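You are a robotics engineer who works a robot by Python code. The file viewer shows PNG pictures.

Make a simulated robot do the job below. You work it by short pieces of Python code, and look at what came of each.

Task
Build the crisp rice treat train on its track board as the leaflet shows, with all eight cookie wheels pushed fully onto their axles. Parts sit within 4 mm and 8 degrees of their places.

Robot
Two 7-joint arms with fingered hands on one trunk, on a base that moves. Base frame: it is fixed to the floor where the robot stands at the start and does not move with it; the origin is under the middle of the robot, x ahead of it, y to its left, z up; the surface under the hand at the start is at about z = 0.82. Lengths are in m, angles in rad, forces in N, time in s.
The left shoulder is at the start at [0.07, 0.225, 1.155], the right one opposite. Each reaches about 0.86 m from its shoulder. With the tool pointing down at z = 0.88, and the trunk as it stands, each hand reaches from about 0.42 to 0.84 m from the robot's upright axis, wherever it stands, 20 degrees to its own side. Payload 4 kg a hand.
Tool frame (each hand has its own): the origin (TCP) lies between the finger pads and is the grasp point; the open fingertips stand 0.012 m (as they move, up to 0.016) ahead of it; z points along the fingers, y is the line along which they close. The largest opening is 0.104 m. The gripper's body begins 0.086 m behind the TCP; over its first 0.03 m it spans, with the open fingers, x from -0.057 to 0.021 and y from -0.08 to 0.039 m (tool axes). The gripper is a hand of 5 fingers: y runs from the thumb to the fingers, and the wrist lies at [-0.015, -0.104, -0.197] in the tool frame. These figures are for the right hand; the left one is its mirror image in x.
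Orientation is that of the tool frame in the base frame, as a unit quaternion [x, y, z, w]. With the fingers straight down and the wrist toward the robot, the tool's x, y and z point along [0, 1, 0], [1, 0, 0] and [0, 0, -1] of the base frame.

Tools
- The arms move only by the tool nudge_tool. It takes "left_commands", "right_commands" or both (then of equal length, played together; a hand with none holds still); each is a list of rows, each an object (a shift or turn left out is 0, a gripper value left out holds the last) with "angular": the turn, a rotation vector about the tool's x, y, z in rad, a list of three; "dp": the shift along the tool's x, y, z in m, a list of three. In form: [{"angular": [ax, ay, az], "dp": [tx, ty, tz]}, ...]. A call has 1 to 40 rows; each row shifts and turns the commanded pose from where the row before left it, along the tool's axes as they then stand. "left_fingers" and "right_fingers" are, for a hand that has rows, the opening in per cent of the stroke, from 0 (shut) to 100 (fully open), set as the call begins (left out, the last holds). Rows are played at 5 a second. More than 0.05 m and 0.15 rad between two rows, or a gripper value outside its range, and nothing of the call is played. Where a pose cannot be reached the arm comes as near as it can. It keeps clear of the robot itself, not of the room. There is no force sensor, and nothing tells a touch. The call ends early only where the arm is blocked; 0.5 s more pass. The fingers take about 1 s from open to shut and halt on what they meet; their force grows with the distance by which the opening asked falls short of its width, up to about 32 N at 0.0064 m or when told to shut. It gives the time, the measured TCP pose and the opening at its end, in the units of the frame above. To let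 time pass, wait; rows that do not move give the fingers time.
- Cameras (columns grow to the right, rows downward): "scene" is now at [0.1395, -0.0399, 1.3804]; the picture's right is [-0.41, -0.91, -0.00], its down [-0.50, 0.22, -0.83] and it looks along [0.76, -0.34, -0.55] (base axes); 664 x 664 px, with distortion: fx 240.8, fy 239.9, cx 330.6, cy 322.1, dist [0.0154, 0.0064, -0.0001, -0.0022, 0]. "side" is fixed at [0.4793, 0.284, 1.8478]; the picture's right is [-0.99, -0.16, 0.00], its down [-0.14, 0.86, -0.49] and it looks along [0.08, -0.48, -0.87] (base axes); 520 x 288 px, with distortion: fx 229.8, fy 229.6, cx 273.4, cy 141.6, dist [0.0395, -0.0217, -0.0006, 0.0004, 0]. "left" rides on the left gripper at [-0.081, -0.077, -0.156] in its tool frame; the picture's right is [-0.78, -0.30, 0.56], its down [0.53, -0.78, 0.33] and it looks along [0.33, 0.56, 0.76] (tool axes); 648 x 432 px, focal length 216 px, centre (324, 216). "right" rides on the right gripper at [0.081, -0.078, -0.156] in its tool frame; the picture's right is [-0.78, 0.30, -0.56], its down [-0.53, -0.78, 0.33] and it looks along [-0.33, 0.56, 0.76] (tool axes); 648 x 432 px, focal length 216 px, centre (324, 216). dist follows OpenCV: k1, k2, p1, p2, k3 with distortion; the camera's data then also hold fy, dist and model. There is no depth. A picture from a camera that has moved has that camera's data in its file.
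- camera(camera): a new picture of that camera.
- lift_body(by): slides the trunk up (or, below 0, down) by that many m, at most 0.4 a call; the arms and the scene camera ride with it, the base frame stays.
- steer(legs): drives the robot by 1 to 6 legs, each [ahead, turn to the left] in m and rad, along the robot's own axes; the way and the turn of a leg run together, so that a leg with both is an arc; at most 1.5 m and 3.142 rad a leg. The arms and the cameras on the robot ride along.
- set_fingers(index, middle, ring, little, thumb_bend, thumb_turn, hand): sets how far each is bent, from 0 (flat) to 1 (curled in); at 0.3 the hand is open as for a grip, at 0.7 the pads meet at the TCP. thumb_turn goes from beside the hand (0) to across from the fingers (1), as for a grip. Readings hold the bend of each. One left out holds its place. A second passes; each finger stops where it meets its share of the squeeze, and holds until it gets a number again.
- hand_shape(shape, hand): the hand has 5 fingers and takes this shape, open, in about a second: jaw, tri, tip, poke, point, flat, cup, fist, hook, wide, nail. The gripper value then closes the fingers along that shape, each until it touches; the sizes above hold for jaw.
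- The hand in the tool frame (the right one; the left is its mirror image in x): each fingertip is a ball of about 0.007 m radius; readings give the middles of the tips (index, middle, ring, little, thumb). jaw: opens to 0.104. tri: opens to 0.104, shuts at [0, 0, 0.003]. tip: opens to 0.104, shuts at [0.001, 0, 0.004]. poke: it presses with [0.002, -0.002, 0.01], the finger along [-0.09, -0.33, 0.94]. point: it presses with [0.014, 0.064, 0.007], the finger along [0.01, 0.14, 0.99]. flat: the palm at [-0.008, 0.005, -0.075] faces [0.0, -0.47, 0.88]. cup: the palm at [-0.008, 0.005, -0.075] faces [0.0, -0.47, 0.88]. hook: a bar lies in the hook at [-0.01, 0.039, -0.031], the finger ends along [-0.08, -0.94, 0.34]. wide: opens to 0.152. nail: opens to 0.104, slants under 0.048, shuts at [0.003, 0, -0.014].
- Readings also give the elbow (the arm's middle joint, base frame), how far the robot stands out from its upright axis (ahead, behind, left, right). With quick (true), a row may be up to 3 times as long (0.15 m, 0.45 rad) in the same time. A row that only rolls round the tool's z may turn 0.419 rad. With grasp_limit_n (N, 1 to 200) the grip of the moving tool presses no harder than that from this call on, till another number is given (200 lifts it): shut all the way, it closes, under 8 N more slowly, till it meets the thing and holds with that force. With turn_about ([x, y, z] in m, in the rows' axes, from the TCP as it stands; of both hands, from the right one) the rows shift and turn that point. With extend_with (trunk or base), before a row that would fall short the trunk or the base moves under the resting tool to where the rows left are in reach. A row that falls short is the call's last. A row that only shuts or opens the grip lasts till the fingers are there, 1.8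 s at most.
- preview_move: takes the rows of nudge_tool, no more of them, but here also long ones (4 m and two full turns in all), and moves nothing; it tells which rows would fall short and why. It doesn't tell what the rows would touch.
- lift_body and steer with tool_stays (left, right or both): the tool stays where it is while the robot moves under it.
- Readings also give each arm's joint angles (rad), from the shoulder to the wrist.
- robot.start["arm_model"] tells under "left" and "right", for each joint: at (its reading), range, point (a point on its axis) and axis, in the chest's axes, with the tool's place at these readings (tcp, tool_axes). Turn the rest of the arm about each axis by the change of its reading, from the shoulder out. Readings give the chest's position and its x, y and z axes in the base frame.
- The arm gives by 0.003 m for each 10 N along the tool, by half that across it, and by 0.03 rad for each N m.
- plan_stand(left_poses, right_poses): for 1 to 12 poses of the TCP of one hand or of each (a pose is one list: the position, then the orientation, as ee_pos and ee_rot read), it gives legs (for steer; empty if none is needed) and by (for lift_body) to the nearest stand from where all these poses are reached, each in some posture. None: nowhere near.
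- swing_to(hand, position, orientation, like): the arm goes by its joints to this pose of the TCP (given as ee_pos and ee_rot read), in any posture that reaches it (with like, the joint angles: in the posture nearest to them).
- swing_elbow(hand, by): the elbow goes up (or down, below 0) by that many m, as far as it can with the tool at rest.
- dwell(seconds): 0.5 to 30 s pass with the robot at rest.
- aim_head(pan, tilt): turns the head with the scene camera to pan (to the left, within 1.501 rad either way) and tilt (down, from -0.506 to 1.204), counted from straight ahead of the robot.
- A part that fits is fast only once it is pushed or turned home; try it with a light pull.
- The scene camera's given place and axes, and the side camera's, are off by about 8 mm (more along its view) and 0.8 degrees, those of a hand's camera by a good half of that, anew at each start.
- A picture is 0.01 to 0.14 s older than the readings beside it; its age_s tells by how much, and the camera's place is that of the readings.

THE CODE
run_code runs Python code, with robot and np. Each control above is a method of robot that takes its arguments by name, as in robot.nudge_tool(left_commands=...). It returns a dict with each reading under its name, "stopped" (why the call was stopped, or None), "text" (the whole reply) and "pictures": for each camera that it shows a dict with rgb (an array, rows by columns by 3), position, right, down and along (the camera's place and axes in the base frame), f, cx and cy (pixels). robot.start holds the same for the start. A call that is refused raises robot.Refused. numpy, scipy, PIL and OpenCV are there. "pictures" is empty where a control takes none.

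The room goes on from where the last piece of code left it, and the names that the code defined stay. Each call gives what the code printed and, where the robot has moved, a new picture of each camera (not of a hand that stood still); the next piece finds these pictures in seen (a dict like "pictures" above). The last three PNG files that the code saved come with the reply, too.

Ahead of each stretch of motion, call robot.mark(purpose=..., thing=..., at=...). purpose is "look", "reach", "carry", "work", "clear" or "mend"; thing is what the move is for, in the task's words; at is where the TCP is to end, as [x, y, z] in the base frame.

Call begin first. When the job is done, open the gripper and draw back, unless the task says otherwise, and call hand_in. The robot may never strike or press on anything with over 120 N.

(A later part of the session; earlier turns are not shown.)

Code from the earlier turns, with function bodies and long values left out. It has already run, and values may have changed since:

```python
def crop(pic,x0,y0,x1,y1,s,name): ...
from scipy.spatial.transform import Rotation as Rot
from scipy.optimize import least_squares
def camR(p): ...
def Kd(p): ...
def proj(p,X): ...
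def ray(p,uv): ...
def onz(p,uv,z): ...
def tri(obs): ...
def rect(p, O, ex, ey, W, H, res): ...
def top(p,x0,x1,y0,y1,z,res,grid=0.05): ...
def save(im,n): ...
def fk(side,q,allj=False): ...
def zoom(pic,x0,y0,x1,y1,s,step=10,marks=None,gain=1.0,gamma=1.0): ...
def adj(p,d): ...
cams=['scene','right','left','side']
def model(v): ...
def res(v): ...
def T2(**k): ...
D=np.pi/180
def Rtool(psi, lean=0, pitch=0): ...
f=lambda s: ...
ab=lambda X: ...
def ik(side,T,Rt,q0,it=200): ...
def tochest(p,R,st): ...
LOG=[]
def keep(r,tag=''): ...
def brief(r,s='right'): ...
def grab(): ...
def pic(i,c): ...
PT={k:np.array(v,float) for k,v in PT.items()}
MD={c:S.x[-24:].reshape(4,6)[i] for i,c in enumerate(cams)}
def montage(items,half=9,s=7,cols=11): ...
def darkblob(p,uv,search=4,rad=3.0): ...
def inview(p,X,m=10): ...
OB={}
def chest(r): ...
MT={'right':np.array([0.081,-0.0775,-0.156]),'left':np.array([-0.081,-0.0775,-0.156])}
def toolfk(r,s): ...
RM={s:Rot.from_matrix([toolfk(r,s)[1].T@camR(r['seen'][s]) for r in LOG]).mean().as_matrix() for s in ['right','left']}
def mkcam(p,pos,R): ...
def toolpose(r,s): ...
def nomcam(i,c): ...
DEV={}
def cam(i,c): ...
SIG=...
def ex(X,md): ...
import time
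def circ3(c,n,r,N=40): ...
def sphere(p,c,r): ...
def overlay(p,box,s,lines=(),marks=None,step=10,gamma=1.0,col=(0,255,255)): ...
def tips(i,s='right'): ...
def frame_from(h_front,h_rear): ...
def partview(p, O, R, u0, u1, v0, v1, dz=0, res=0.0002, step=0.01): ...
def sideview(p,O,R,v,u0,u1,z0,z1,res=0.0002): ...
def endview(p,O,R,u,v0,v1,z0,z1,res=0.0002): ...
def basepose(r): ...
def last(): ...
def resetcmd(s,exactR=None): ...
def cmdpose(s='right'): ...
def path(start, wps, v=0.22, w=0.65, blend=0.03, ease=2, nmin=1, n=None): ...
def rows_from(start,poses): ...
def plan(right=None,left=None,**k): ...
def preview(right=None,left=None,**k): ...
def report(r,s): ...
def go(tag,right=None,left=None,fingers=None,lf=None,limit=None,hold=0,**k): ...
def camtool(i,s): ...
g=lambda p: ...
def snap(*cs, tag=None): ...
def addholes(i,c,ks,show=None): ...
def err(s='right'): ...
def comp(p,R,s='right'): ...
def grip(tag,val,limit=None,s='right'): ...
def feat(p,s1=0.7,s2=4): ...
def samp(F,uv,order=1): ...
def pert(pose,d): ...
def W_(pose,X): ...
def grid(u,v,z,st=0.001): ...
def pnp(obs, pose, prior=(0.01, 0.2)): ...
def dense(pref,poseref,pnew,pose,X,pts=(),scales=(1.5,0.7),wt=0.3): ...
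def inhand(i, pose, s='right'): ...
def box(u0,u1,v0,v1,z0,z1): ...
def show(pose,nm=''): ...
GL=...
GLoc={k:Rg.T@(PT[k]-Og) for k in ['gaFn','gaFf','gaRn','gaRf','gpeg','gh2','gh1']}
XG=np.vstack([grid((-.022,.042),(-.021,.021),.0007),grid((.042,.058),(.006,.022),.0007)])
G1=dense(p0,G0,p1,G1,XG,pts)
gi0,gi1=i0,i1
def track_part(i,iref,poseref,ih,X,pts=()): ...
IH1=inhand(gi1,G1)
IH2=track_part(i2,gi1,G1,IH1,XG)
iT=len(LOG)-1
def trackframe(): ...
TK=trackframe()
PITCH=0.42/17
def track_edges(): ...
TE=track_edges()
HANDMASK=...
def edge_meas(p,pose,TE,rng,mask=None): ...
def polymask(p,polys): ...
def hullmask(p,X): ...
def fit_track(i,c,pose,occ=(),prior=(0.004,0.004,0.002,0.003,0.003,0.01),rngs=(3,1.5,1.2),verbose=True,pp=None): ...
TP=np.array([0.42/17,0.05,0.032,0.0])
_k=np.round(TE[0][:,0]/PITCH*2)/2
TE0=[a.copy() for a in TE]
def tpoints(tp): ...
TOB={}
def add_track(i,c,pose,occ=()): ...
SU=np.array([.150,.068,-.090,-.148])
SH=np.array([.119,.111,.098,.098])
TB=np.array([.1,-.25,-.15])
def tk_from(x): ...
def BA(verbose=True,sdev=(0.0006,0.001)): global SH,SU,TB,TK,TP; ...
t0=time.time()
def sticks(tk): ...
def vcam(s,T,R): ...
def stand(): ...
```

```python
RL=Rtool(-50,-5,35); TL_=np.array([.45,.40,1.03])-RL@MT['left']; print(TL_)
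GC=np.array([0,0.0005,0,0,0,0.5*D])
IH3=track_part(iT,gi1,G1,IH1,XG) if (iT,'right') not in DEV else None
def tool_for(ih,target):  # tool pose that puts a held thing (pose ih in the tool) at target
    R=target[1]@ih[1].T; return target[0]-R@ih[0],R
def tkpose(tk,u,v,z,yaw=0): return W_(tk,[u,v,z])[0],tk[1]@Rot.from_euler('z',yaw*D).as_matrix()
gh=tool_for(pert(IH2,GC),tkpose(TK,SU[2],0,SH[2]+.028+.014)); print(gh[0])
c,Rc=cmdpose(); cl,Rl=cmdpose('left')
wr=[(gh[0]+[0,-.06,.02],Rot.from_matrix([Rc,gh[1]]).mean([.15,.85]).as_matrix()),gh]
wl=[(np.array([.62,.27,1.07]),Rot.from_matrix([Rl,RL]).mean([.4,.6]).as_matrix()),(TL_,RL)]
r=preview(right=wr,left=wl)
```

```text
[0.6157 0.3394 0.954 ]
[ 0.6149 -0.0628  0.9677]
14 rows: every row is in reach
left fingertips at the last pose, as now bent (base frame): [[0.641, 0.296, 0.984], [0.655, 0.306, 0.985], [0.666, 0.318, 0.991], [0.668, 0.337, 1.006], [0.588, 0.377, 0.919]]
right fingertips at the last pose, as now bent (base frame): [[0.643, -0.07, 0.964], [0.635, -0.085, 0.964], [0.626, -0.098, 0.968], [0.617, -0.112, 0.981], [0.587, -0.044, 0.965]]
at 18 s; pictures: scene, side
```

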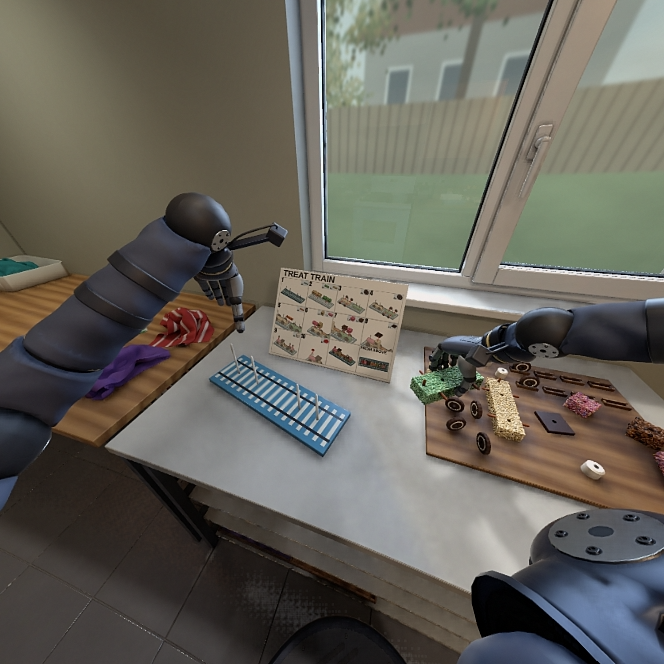

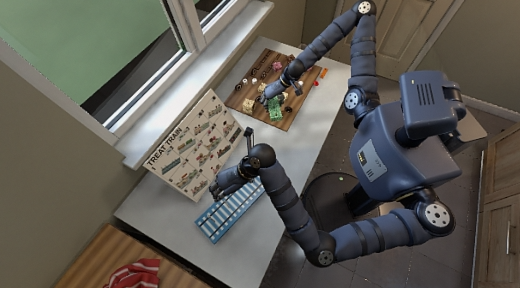

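```python
robot.mark(purpose='carry',thing='green wagon chassis',at=[0.615,-0.063,0.857])
r=go('g_carry',right=wr,left=wl); i=snap('right','left')
IH=track_part(i,gi1,G1,IH1,XG); show(IH2,'before'); show(IH,'now')
p=cam(i,'right'); T,R=toolpose(LOG[i],'right'); Gn=(T+R@IH[0],R@IH[1])
occ=[W_(Gn,np.vstack(GL))]
tk=fit_track(i,'right',TK,occ); tkl=fit_track(i,'left',TK,occ)
def rel(a,b): return b[1].T@(a[0]-b[0]),b[1].T@a[1]
show(rel(pert(Gn,GC),tk),'in track')
save(overlay(p,(130,90,420,380),4.5,[W_(Gn,l) for l in GL]+sticks(tk)),'a.png')
pl=cam(i,'left'); Gl=rel(Gn,tk); Gl=(W_(tkl,Gl[0])[0],tkl[1]@Gl[1])
save(overlay(pl,(330,20,560,240),5.5,[W_(Gl,l) for l in GL]+sticks(tkl)),'b.png')
```

```text
g_carry right t 24.1 fk [ 0.6161 -0.061   0.9681] fk-cmd [1.4 1.7 0.5] ee-cmd [0.6 2.1 0.2] rot fk [-0.9  0.7  1.5] ee [-1.5  1.4  1.8] w 0.0445 
   q [1.927, 0.419, -1.962, 1.836, 1.356, -1.693, 2.285] elbow [0.5477, -0.3193, 1.2552] chest z 1.1545
g_carry left t 24.1 fk [0.6157 0.339  0.9528] fk-cmd [-0.  -0.5 -1.2] ee-cmd [ 0.9  1.2 -0.3] rot fk [2.6 0.4 2.4] ee [4.1 0.  3.9] w 0.1039 
   q [1.044, 0.511, -0.429, 0.764, 1.854, -1.421, -1.447] elbow [0.2309, 0.3336, 1.0257] chest z 1.1545
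ncc 0.826 sd [ 0.39  0.57  0.99 17.2  17.95  9.32]
before [ 0.017  -0.0011 -0.0051] ypr [  3.91   0.96 179.61]
now [ 0.0163 -0.0016 -0.0063] ypr [   4.18    2.56 -179.84]
track 12 right n 311 mad 0.04 d mm/mrad [ 0.3 -1.1 -0.5 -2.8 -1.6  0.2] bias [ 0.04  0.03 -0.28] sd [0.  0.1 0.1 1.8 1.  0.4]
track 12 left n 477 mad 0.14 d mm/mrad [-1.  -3.   0.1 -1.1  1.3  1.5] bias [ 0.2   0.08 -0.12] sd [0.1 0.3 0.1 1.4 0.7 1.4]
in track [-0.0893  0.0011  0.142 ] ypr [-0.21 -1.44  0.7 ]
at 24 s; pictures: scene, right, left, side, a.png, b.png
```

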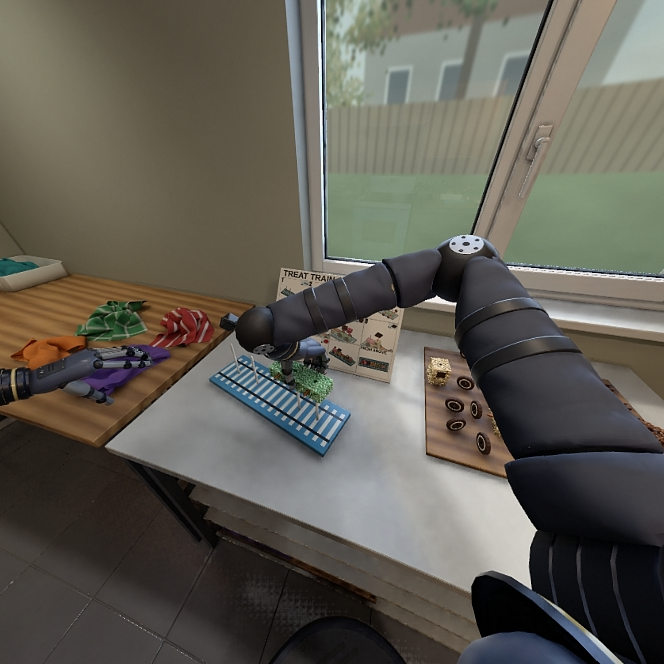

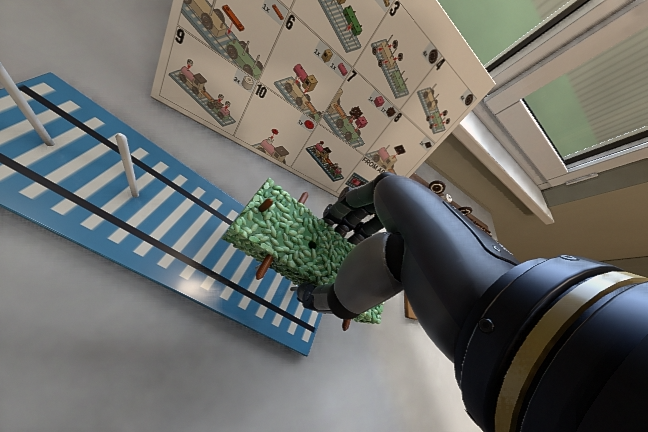

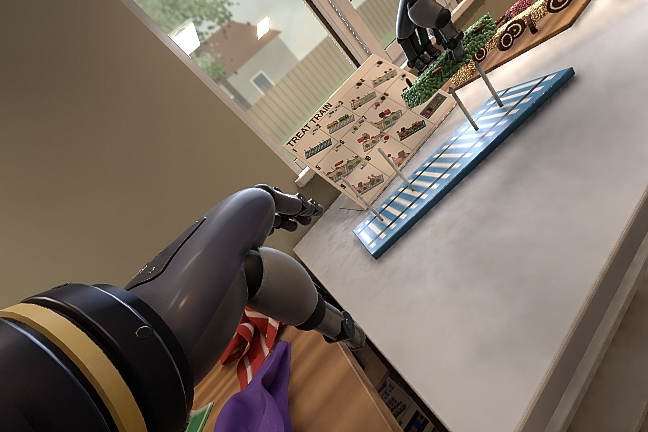

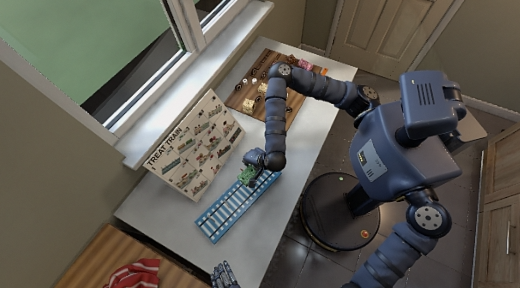

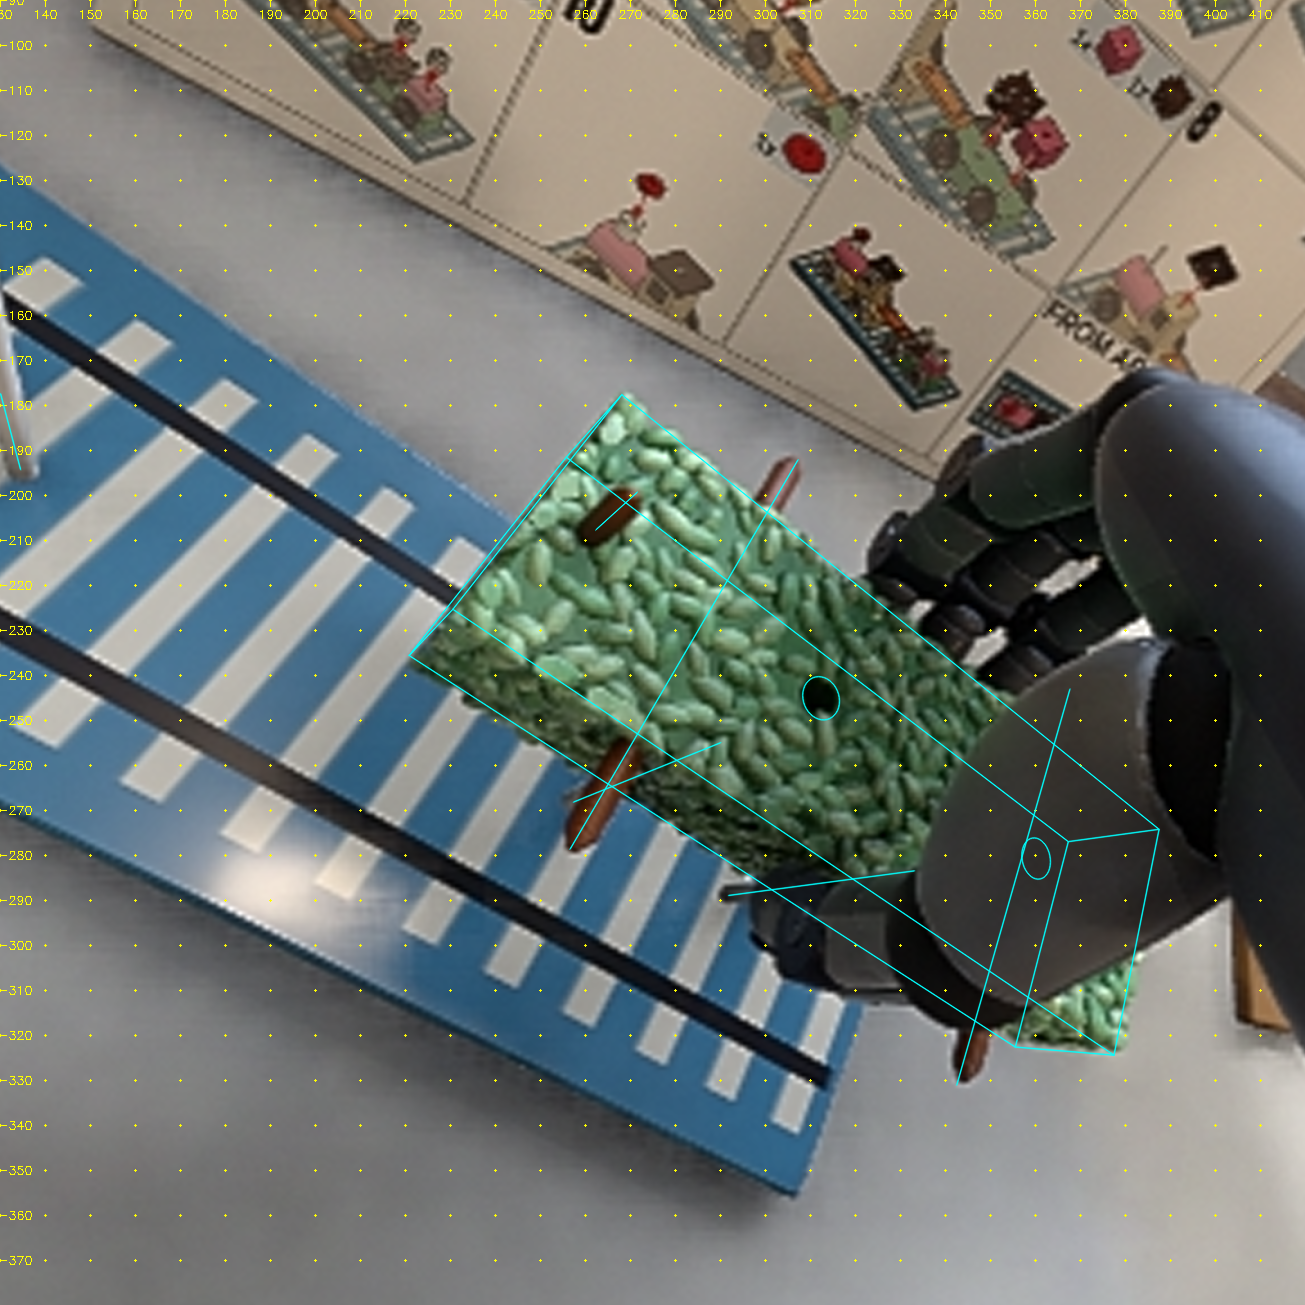

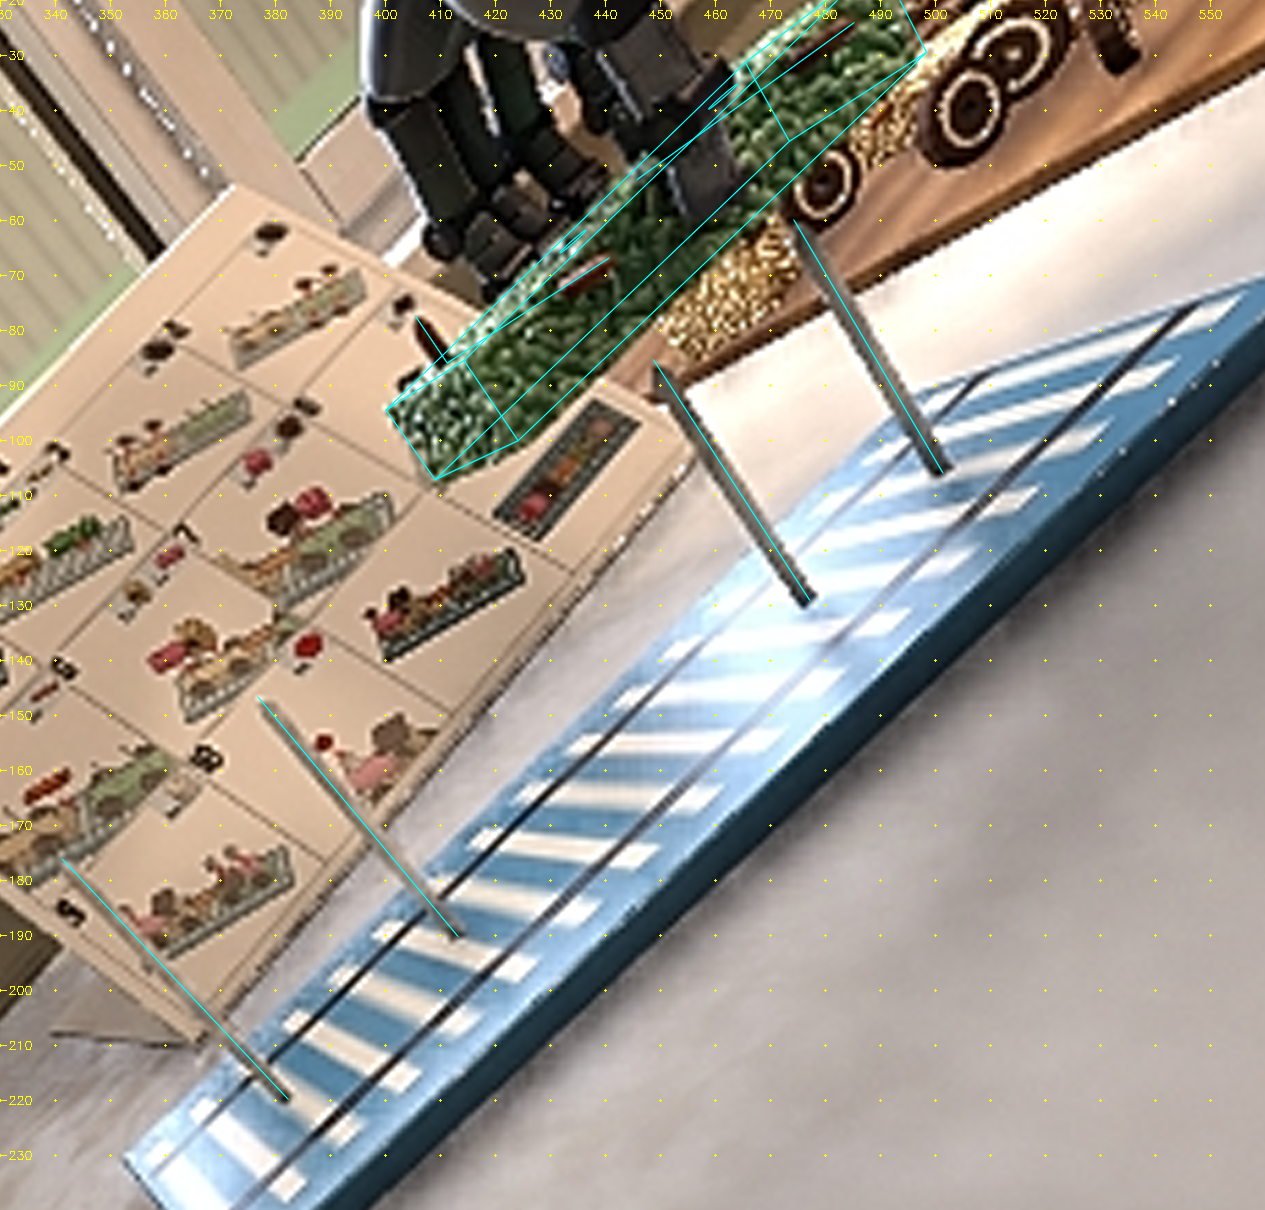

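```python
add_track(i,'right',tk,occ); add_track(i,'left',tkl,occ)
def stickedges(p,tk,k,z0=0.004,z1=None,mask=None,r=0.003):
    # lateral offset (px) of the seen stick from the model line, by the midpoint of its two silhouette edges
    zs=np.arange(z0,(z1 or SH[k]-0.008),0.003); X=W_(tk,np.c_[np.full(len(zs),SU[k]),0*zs,zs]); uv=proj(p,X)
    t=proj(p,X+[0,0,.001])-uv; t/=np.linalg.norm(t,axis=1,keepdims=True); n=np.c_[-t[:,1],t[:,0]]
    side=np.cross(X-p['position'],[0,0,1]); side/=np.linalg.norm(side,axis=1,keepdims=True); hw=np.abs(((proj(p,X+r*side)-uv)*n).sum(1))
    h,w=p['rgb'].shape[:2]; ok=(uv[:,0]>8)&(uv[:,0]<w-8)&(uv[:,1]>8)&(uv[:,1]<h-8)
    if mask is not None: ii=np.clip(np.round(uv).astype(int),0,[w-1,h-1]); ok&=mask[ii[:,1],ii[:,0]]==0
    if ok.sum()<5: return None
    im=p['rgb'].astype(np.float32); offs=np.arange(-2,2.01,.1); best=None
    def G(s): 
        Q=uv[ok]+s[:,None]*n[ok]; a=np.stack([samp(im[...,c],Q+.5*n[ok],3)-samp(im[...,c],Q-.5*n[ok],3) for c in range(3)],1); return np.sqrt(np.linalg.norm(a,axis=1)).mean()
    sc=np.array([[G(o+hw[ok]*f)+G(o-hw[ok]*f) for o in offs] for f in(.8,.9,1,1.1)]); a,b=np.unravel_index(sc.argmax(),sc.shape)
    sg=np.sign(((proj(p,X+r*side)-uv)*n).sum(1)[ok].mean())
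    return offs[b],(.8,.9,1,1.1)[a]*r,offs[b]/hw[ok].mean()*r*sg,tk[1].T@side[ok].mean(0)
A=[];B=[]
for v,t_ in [((i,'right'),tk),((i,'left'),tkl),((iT,'right'),TK),((iT,'left'),TK),((0,'right'),TK),((0,'left'),TK),((3,'left'),TK)]:
    p_=cam(*v); m=polymask(p_,[HANDMASK[v[1]]]+([hullmask(p_,occ[0])] if v[0]==i else []))
    for k in range(4):
        o=stickedges(p_,t_,k,mask=m)
        if o: print(v,k,'px %.1f r %.4f mm %.2f'%(o[0],o[1],o[2]*1e3),o[3][:2])
save(overlay(p,(0,50,160,210),7,sticks(tk)),'a.png')
save(zoom(p,240,180,390,340,8,gamma=0.7),'b.png')
```

```text
(12, 'right') 0 px 0.2 r 0.0030 mm 0.13 [-0.4154 -0.9096]
(12, 'right') 1 px 0.8 r 0.0030 mm 0.56 [-0.6444 -0.7646]
(12, 'left') 0 px -0.4 r 0.0027 mm -0.74 [-0.9954  0.0959]
(12, 'left') 1 px 0.1 r 0.0027 mm 0.17 [-0.9564  0.292 ]
(12, 'left') 2 px -0.5 r 0.0027 mm -0.69 [-0.8134  0.5817]
(12, 'left') 3 px -0.1 r 0.0027 mm -0.13 [-0.757   0.6534]
(11, 'right') 2 px 0.2 r 0.0030 mm 0.19 [ 0.1435 -0.9896]
(11, 'right') 3 px 0.1 r 0.0030 mm 0.09 [ 0.1738 -0.9848]
(11, 'left') 0 px 0.6 r 0.0024 mm 1.23 [-0.0418 -0.9991]
(11, 'left') 1 px 0.0 r 0.0030 mm 0.00 [-0.0637 -0.998 ]
(11, 'left') 2 px -0.7 r 0.0030 mm -0.77 [-0.8765  0.4814]
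(11, 'left') 3 px 0.5 r 0.0024 mm 0.59 [-0.1544  0.988 ]
(0, 'right') 2 px 0.0 r 0.0030 mm 0.00 [-0.3165 -0.9486]
(0, 'right') 3 px 0.1 r 0.0030 mm 0.13 [-0.3604 -0.9328]
(0, 'left') 1 px 0.7 r 0.0024 mm 1.53 [-0.1322 -0.9912]
(0, 'left') 2 px -0.2 r 0.0030 mm -0.34 [-0.3211 -0.9471]
(0, 'left') 3 px -0.7 r 0.0024 mm -1.07 [-0.607  -0.7947]
(3, 'left') 0 px -0.1 r 0.0030 mm -0.20 [ 0.2458 -0.9693]
(3, 'left') 1 px -0.1 r 0.0030 mm -0.18 [ 0.2824 -0.9593]
(3, 'left') 2 px 0.2 r 0.0030 mm 0.30 [ 0.3954 -0.9185]
(3, 'left') 3 px 0.6 r 0.0024 mm 0.84 [ 0.459  -0.8884]
at 24 s; pictures: a.png, b.png
```

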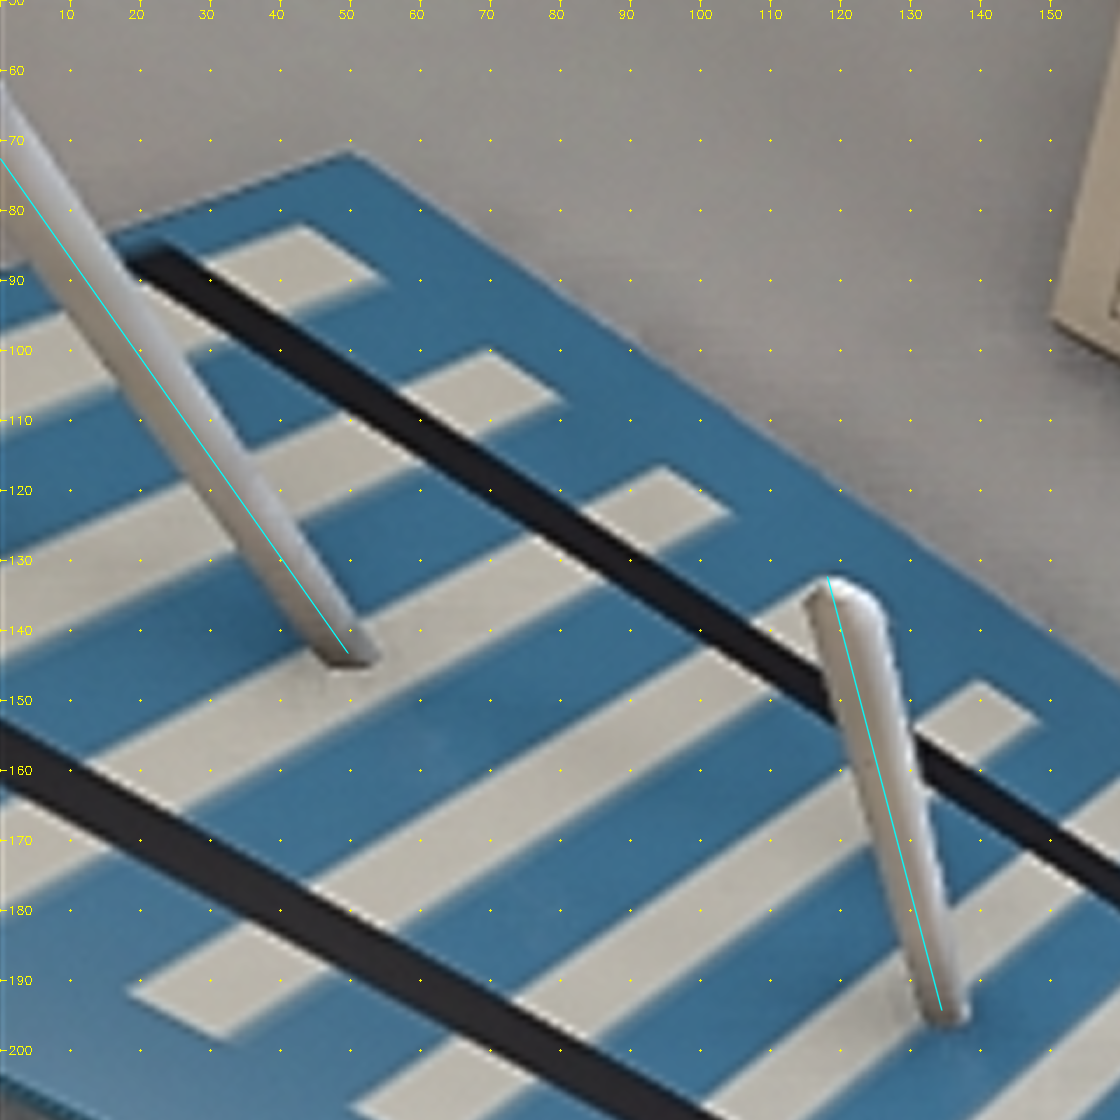

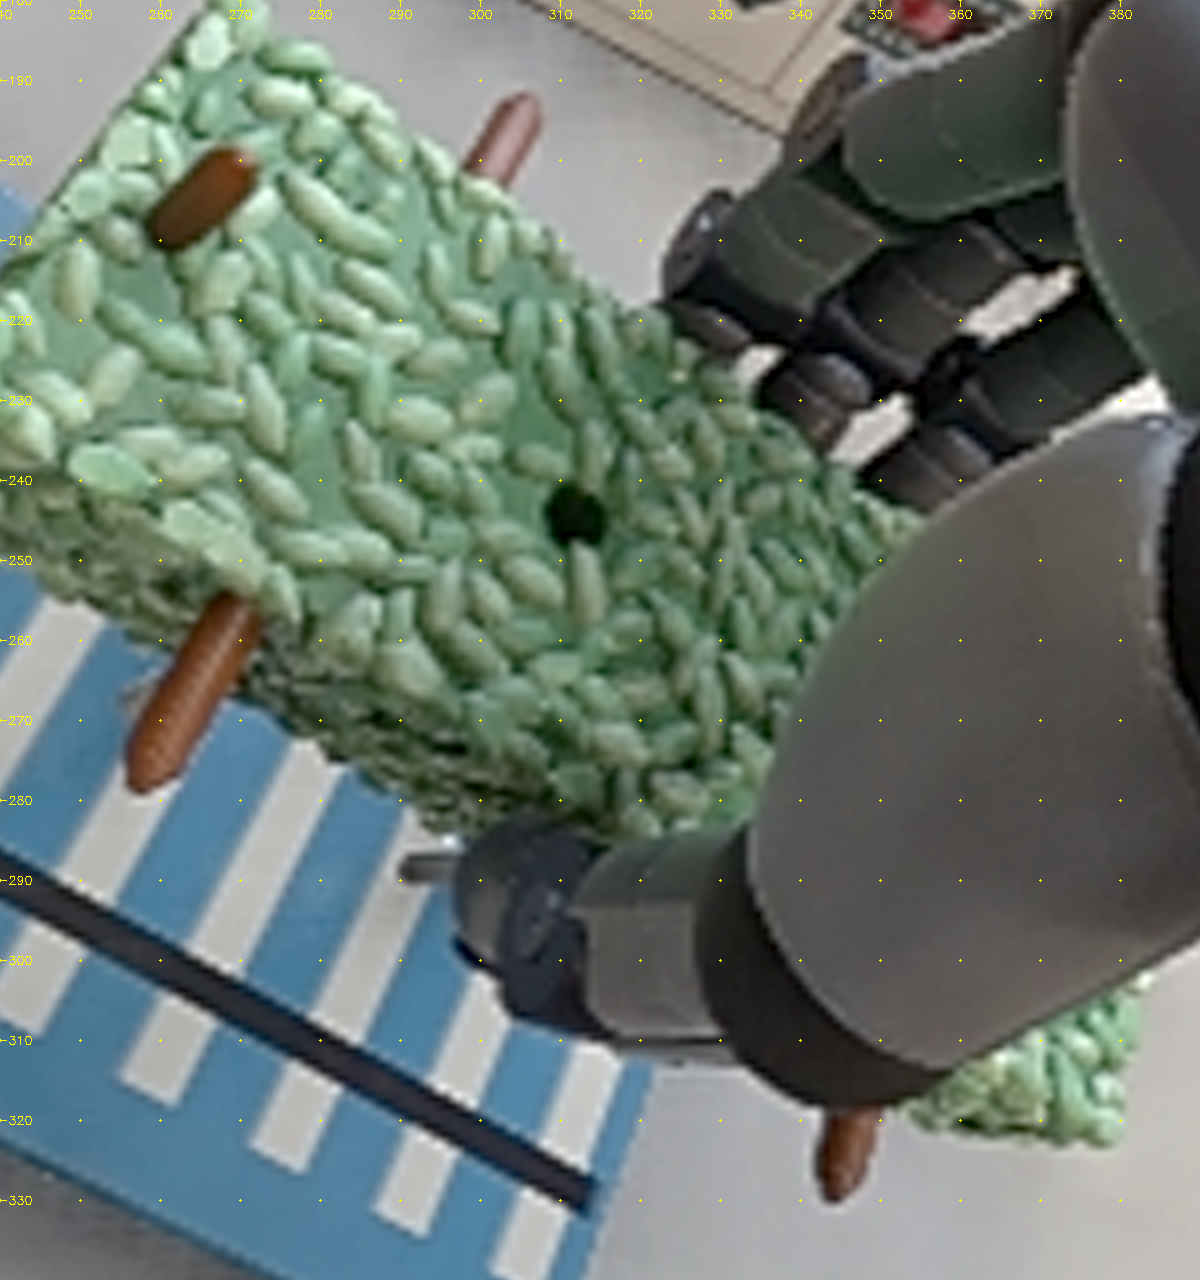

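```python
iH=i
for k,uv in dict(b0=(49.7,143.2),b1=(134.6,194.2),t1=(118.8,132.5)).items(): OB[(iH,'right',k)]=np.array(uv,float)
for k,uv in dict(t2=(448.7,86),t3=(472.7,60.5),t1=(377.3,147),b0=(382.3,219.7),b1=(413,190),b2=(476.6,129.7),b3=(501.2,106)).items(): OB[(iH,'left',k)]=np.array(uv,float)
BA()
Og,Rg=frame_from(PT['gh1'],PT['gh2']); G0=(Og,Rg); GLoc={k:Rg.T@(PT[k]-Og) for k in GLoc}
p0=cam(gi0,'right'); p=cam(iH,'right')
pts=[(p,GLoc[k],np.array(uv)+(proj(p0,PT[k])[0]-OB[(gi0,'right',k)]),0.3) for k,uv in dict(gaFn=(257.4,279),gaFf=(306.2,191.5),gaRn=(344.3,330.2),gpeg=(270.9,199),gh1=darkblob(p,(312,244.5),1,4)).items()]
Gn=pnp(pts,Gn); show(rel(pert(Gn,GC),TK),'pnp')
Gn=dense(p0,G0,p,Gn,XG,pts); Gt=pert(Gn,GC); show(rel(Gt,TK),'dense')
print(np.round((W_(rel(Gt,TK),[[0,0,-.028],[-.058,0,-.028]]))*1e3,1))
```

```text
cost 170.8 n 259
scene [-1.4 -0.  -5.1 -7.5  0.7 -0.6] [0.6 1.3 0.9 1.1 0.8 0.6]
right [ 0.5  1.7 -1.2 -2.2 -1.9  5.1] [0.8 0.7 1.1 0.9 1.1 0.8]
left [ 0.2 -3.9  0.7  4.8 -6.6  1. ] [1.  0.8 0.9 1.1 1.  0.8]
side [ -0.    1.1 -13.7  -6.7   1.7   4.8] [3.5 3.4 3.4 2.6 2.8 2.6]
track [0.6718 0.0278 0.8345] ypr [56.69  0.    0.  ]
TP [24.53 49.51 32.38 -0.01] TB [ 0.0932  0.0372 -0.1681] SU [ 149.3   68.2  -90.2 -147.7] SH [119.1 110.4  97.2  97.3] sd [0.4 0.5 1.2 0.8 0.  0.2 0.  0.2 0.  0.1 0.  0.4 0.3 0.5 0.4 1.9 0.6 0.6 0.6]
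outliers [((2, 'left', 'gpeg'), [-1.7, 0.9]), ((2, 'left', 'eaFr'), [1.5, -1.5]), ((3, 'left', 'FR'), [-1.5, 1.0]), ((3, 'right', 'cNL'), [-1.5, 1.0]), ((12, 'left', 't3'), [1.5, -0.4])]
{(0, 'right'): [0.0, -0.3, 0.7, 0.4, 0.0, 0.4], (1, 'right'): [0.2, -0.2, -0.0, 0.0, 0.3, 0.5], (2, 'right'): [-0.1, 0.0, -0.2, 0.2, -0.2, -0.0], (3, 'right'): [0.6, 0.5, -0.0, -0.2, 0.4, -0.4], (5, 'right'): [-0.8, 0.1, -0.4, -0.1, -0.8, -0.8], (8, 'right'): [-0.6, 0.5, -0.1, -0.2, -0.3, 0.2], (11, 'right'): [0.4, -0.8, 0.1, 0.2, 0.2, 0.8], (12, 'right'): [0.4, 0.2, -0.1, -0.4, 0.4, -0.4]}
pnp res [-1.2 -0.1  0.   0.   0.7 -0.   1.1  0.8 -0.6 -0.8] sd [0.2 0.2 0.4 6.1 5.9 3. ]
pnp [-0.0894  0.0003  0.1404] ypr [-0.23 -0.83  0.3 ]
ncc 0.821 sd [0.16 0.2  0.35 5.46 5.57 2.79]
dense [-0.0894  0.0003  0.1404] ypr [-0.24 -0.83  0.25]
[[ -89.     0.4  112.4]
 [-147.     0.7  111.6]]
at 24 s; pictures: none, as the robot has not moved
```

```python
def moved(now,target,s='right'):
    # commanded tool pose after the rigid move that takes a held thing from now to target
    c,Rc=cmdpose(s); dR=target[1]@now[1].T; return target[0]+dR@(c-now[0]),dR@Rc
SU=np.array([.1496,.068,-.090,-.148])
a=moved(Gt,tkpose(TK,SU[2],0,SH[2]+.028+.005)); b=moved(Gt,tkpose(TK,SU[2],0,SH[2]+.028-.012))
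IHg=inhand(iH,Gn)
r=go('g_enter',right=[a,b],v=0.035,blend=0.003); i=snap('right','left')
def check_part(i,iref,poseref,ih,X,wire,corr=np.zeros(6),box_r=(200,130,420,360),box_l=(330,20,560,240)):
    global tk,Pn
    IH=track_part(i,iref,poseref,ih,X); show(ih,'was'); show(IH,'now')
    p=cam(i,'right'); T,R=toolpose(LOG[i],'right'); Pn=(T+R@IH[0],R@IH[1]); occ=[W_(Pn,np.vstack(wire))]
    tk=fit_track(i,'right',TK,occ); show(rel(pert(Pn,corr),tk),'in track')
    a=overlay(p,box_r,3.5,[W_(Pn,l) for l in wire]+sticks(tk),gamma=0.8)
    if 'left' in LOG[i]['seen']:
        pl=leftcam(i); q=rel(Pn,tk); q=(W_(TK,q[0])[0],TK[1]@q[1]); b=overlay(pl,box_l,3.5*(box_r[3]-box_r[1])/(box_l[3]-box_l[1]),[W_(q,l) for l in wire]+sticks(TK),gamma=0.8)
        h=min(len(a),len(b)); a=np.hstack([a[:h],b[:h]])
    save(a,'a.png'); return IH
def leftcam(i):
    q=dict(cam(iH,'left')); q['rgb']=pic(i,'left')['rgb']; return q
IH=check_part(i,iH,Gn,IHg,XG,GL,GC)
```

```text
g_enter right t 26.4 fk [ 0.6153 -0.0618  0.9403] fk-cmd [ 0.6  1.8 -0.4] ee-cmd [1.9 2.4 0.6] rot fk [ 4.8 -2.2 -1.8] ee [ 5.7 -2.5 -2.3] w 0.0447 
   q [1.874, 0.408, -1.986, 1.834, 1.311, -1.674, 2.314] elbow [0.5509, -0.312, 1.2397] chest z 1.1545
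ncc 0.977 sd [ 0.3   0.46  0.77 13.45 14.62  7.67]
was [ 0.0158 -0.001  -0.0069] ypr [  4.28   1.89 179.86]
now [ 0.0158 -0.0009 -0.0069] ypr [  4.29   1.96 179.97]
track 13 right n 295 mad 0.05 d mm/mrad [ 0.6  0.6 -0.4 -1.5 -0.5  0.6] bias [ 0.05  0.05 -0.3 ] sd [0.  0.1 0.1 1.6 0.9 0.4]
in track [-0.0905 -0.0003  0.1127] ypr [-0.24 -0.44  0.22]
at 26 s; pictures: scene, right, side, a.png
```

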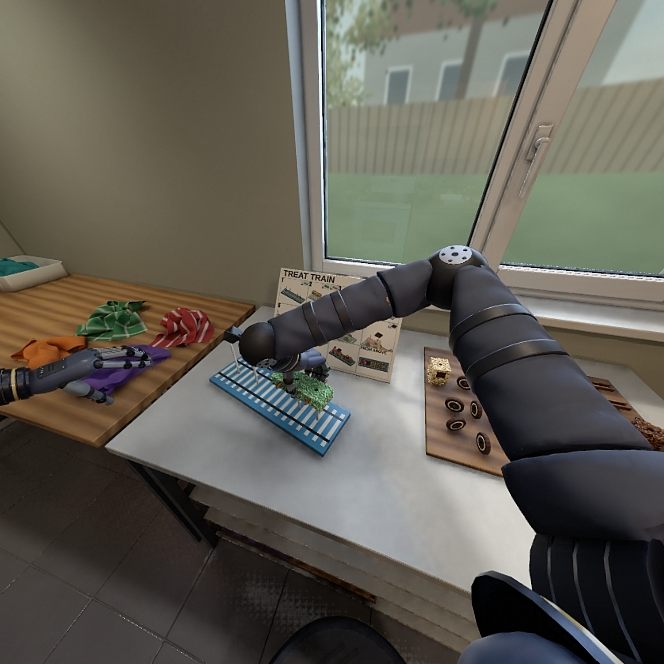

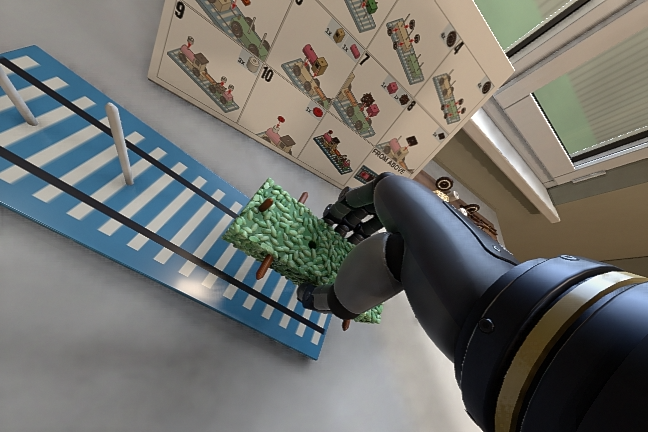

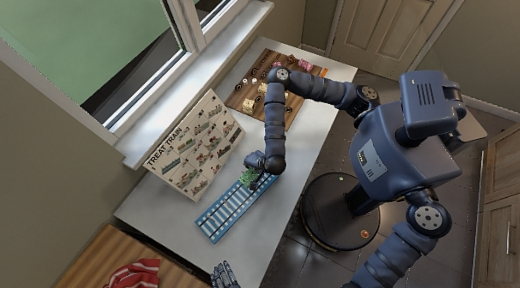

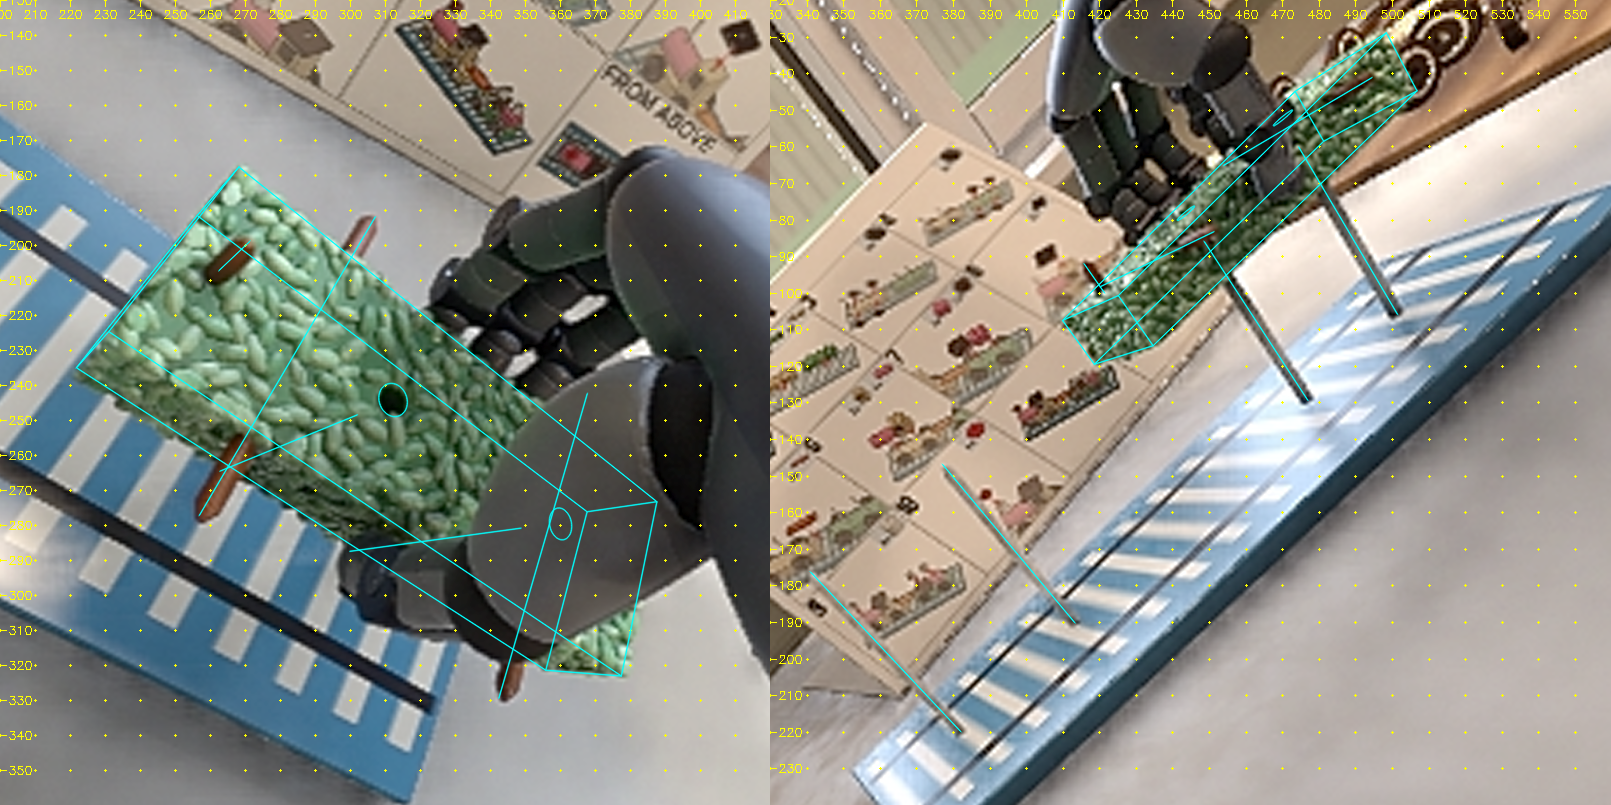

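```python
b=moved(pert(Pn,GC),tkpose(tk,SU[2],0,.028+.0018))
r=go('g_lower',right=[b],v=0.06); i=snap('right','left')
IH=check_part(i,iH,Gn,IHg,XG,GL,GC)
```

```text
g_lower right t 28.7 fk [ 0.6158 -0.063   0.8592] fk-cmd [0.3 1.5 1.3] ee-cmd [0.6 3.1 2.4] rot fk [ 3.  -3.7 -4.8] ee [ 4.4 -2.3 -3.5] w 0.0445 
   q [1.733, 0.361, -2.072, 1.784, 1.19, -1.592, 2.391] elbow [0.5612, -0.2923, 1.1947] chest z 1.1527
ncc 0.851 sd [ 0.33  0.52  0.87 15.81 16.97  8.43]
was [ 0.0158 -0.001  -0.0069] ypr [  4.28   1.89 179.86]
now [ 0.0159 -0.0013 -0.0063] ypr [  4.61   1.77 179.8 ]
track 14 right n 219 mad 0.07 d mm/mrad [-1.3 -0.6 -0.7 -3.6  0.8  2. ] bias [ 0.1   0.02 -0.41] sd [0.  0.  0.1 1.5 0.6 0.4]
in track [-0.0895  0.0004  0.0311] ypr [-0.57  0.16 -0.19]
at 29 s; pictures: scene, right, side, a.png
```

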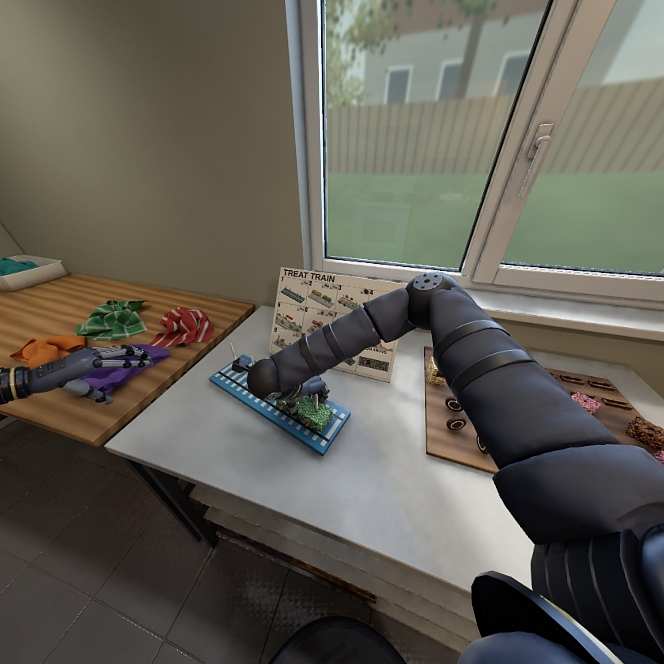

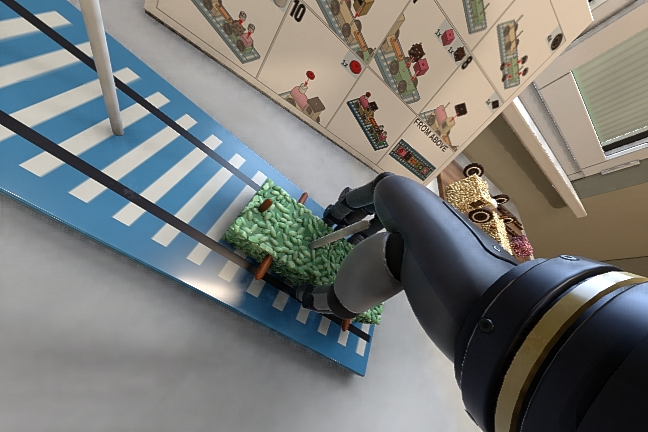

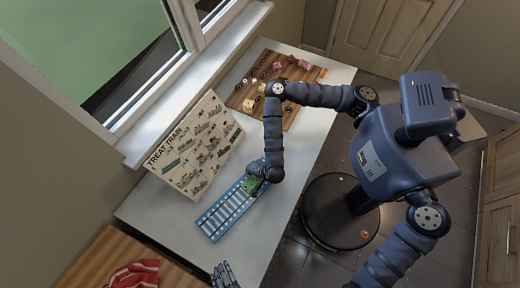

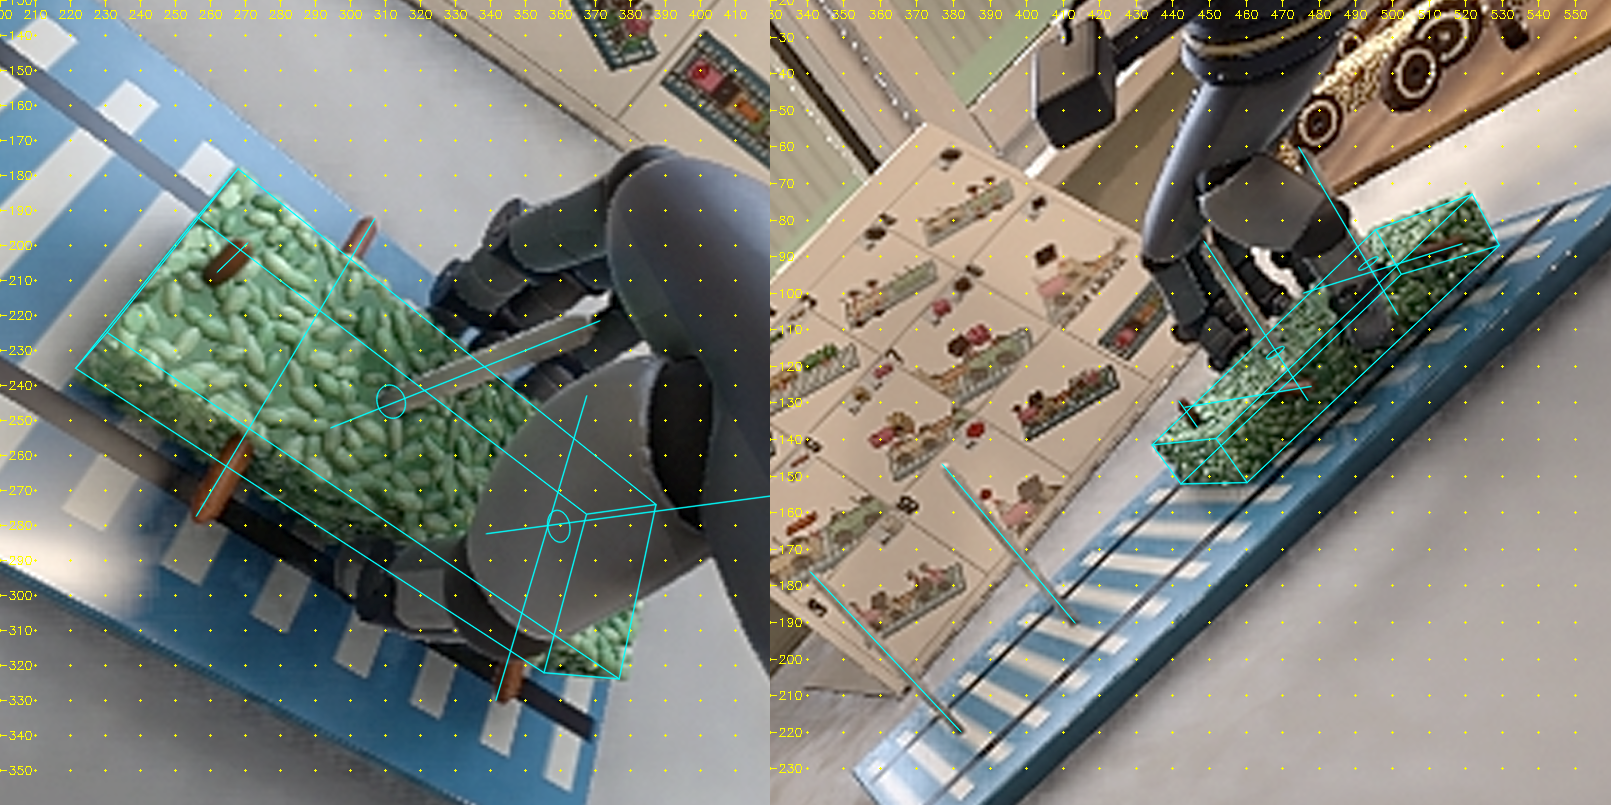

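```python
def leftcam(i):
    d=DEV.get((i,'left'),DEV[(iH,'left')]); return adj(adj(nomcam(i,'left'),MD['left']),d)
robot.mark(purpose='clear',thing='green wagon chassis',at=[0.615,-0.063,0.99])
r=grip('g_open',66); i=snap('right','left')
IH=check_part(i,iH,Gn,IH,XG,GL,GC)
```

```text
g_open right t 29.8 fk [ 0.6153 -0.0623  0.86  ] fk-cmd [0.8 1.4 2.1] ee-cmd [1.7 2.3 2.3] rot fk [ 3.2 -2.6 -6.4] ee [ 4.4 -2.3 -3.5] w 0.071 
   q [1.731, 0.356, -2.084, 1.778, 1.19, -1.58, 2.396] elbow [0.563, -0.2911, 1.1968] chest z 1.1578
   tips [[0.006, 0.0406, 0.0044], [-0.0115, 0.0409, 0.0044], [-0.0284, 0.0422, -0.0007], [-0.0417, 0.0413, -0.0115], [-0.0007, -0.0426, 0.0033]] [0.44, 0.44, 0.44, 0.45, 0.43, 0.99]
ncc 0.862 sd [ 0.33  0.52  0.89 16.04 17.07  8.57]
was [ 0.0159 -0.0013 -0.0063] ypr [  4.61   1.77 179.8 ]
now [ 0.0156 -0.0012 -0.0047] ypr [  4.57   1.86 179.89]
track 15 right n 220 mad 0.07 d mm/mrad [-1.1  0.1  0.1 -3.3  1.6  0.2] bias [ 0.1   0.02 -0.41] sd [0.  0.  0.1 1.5 0.6 0.4]
in track [-0.0896  0.0002  0.0295] ypr [-0.52  0.05 -0.05]
at 30 s; pictures: scene, right, side, a.png
```

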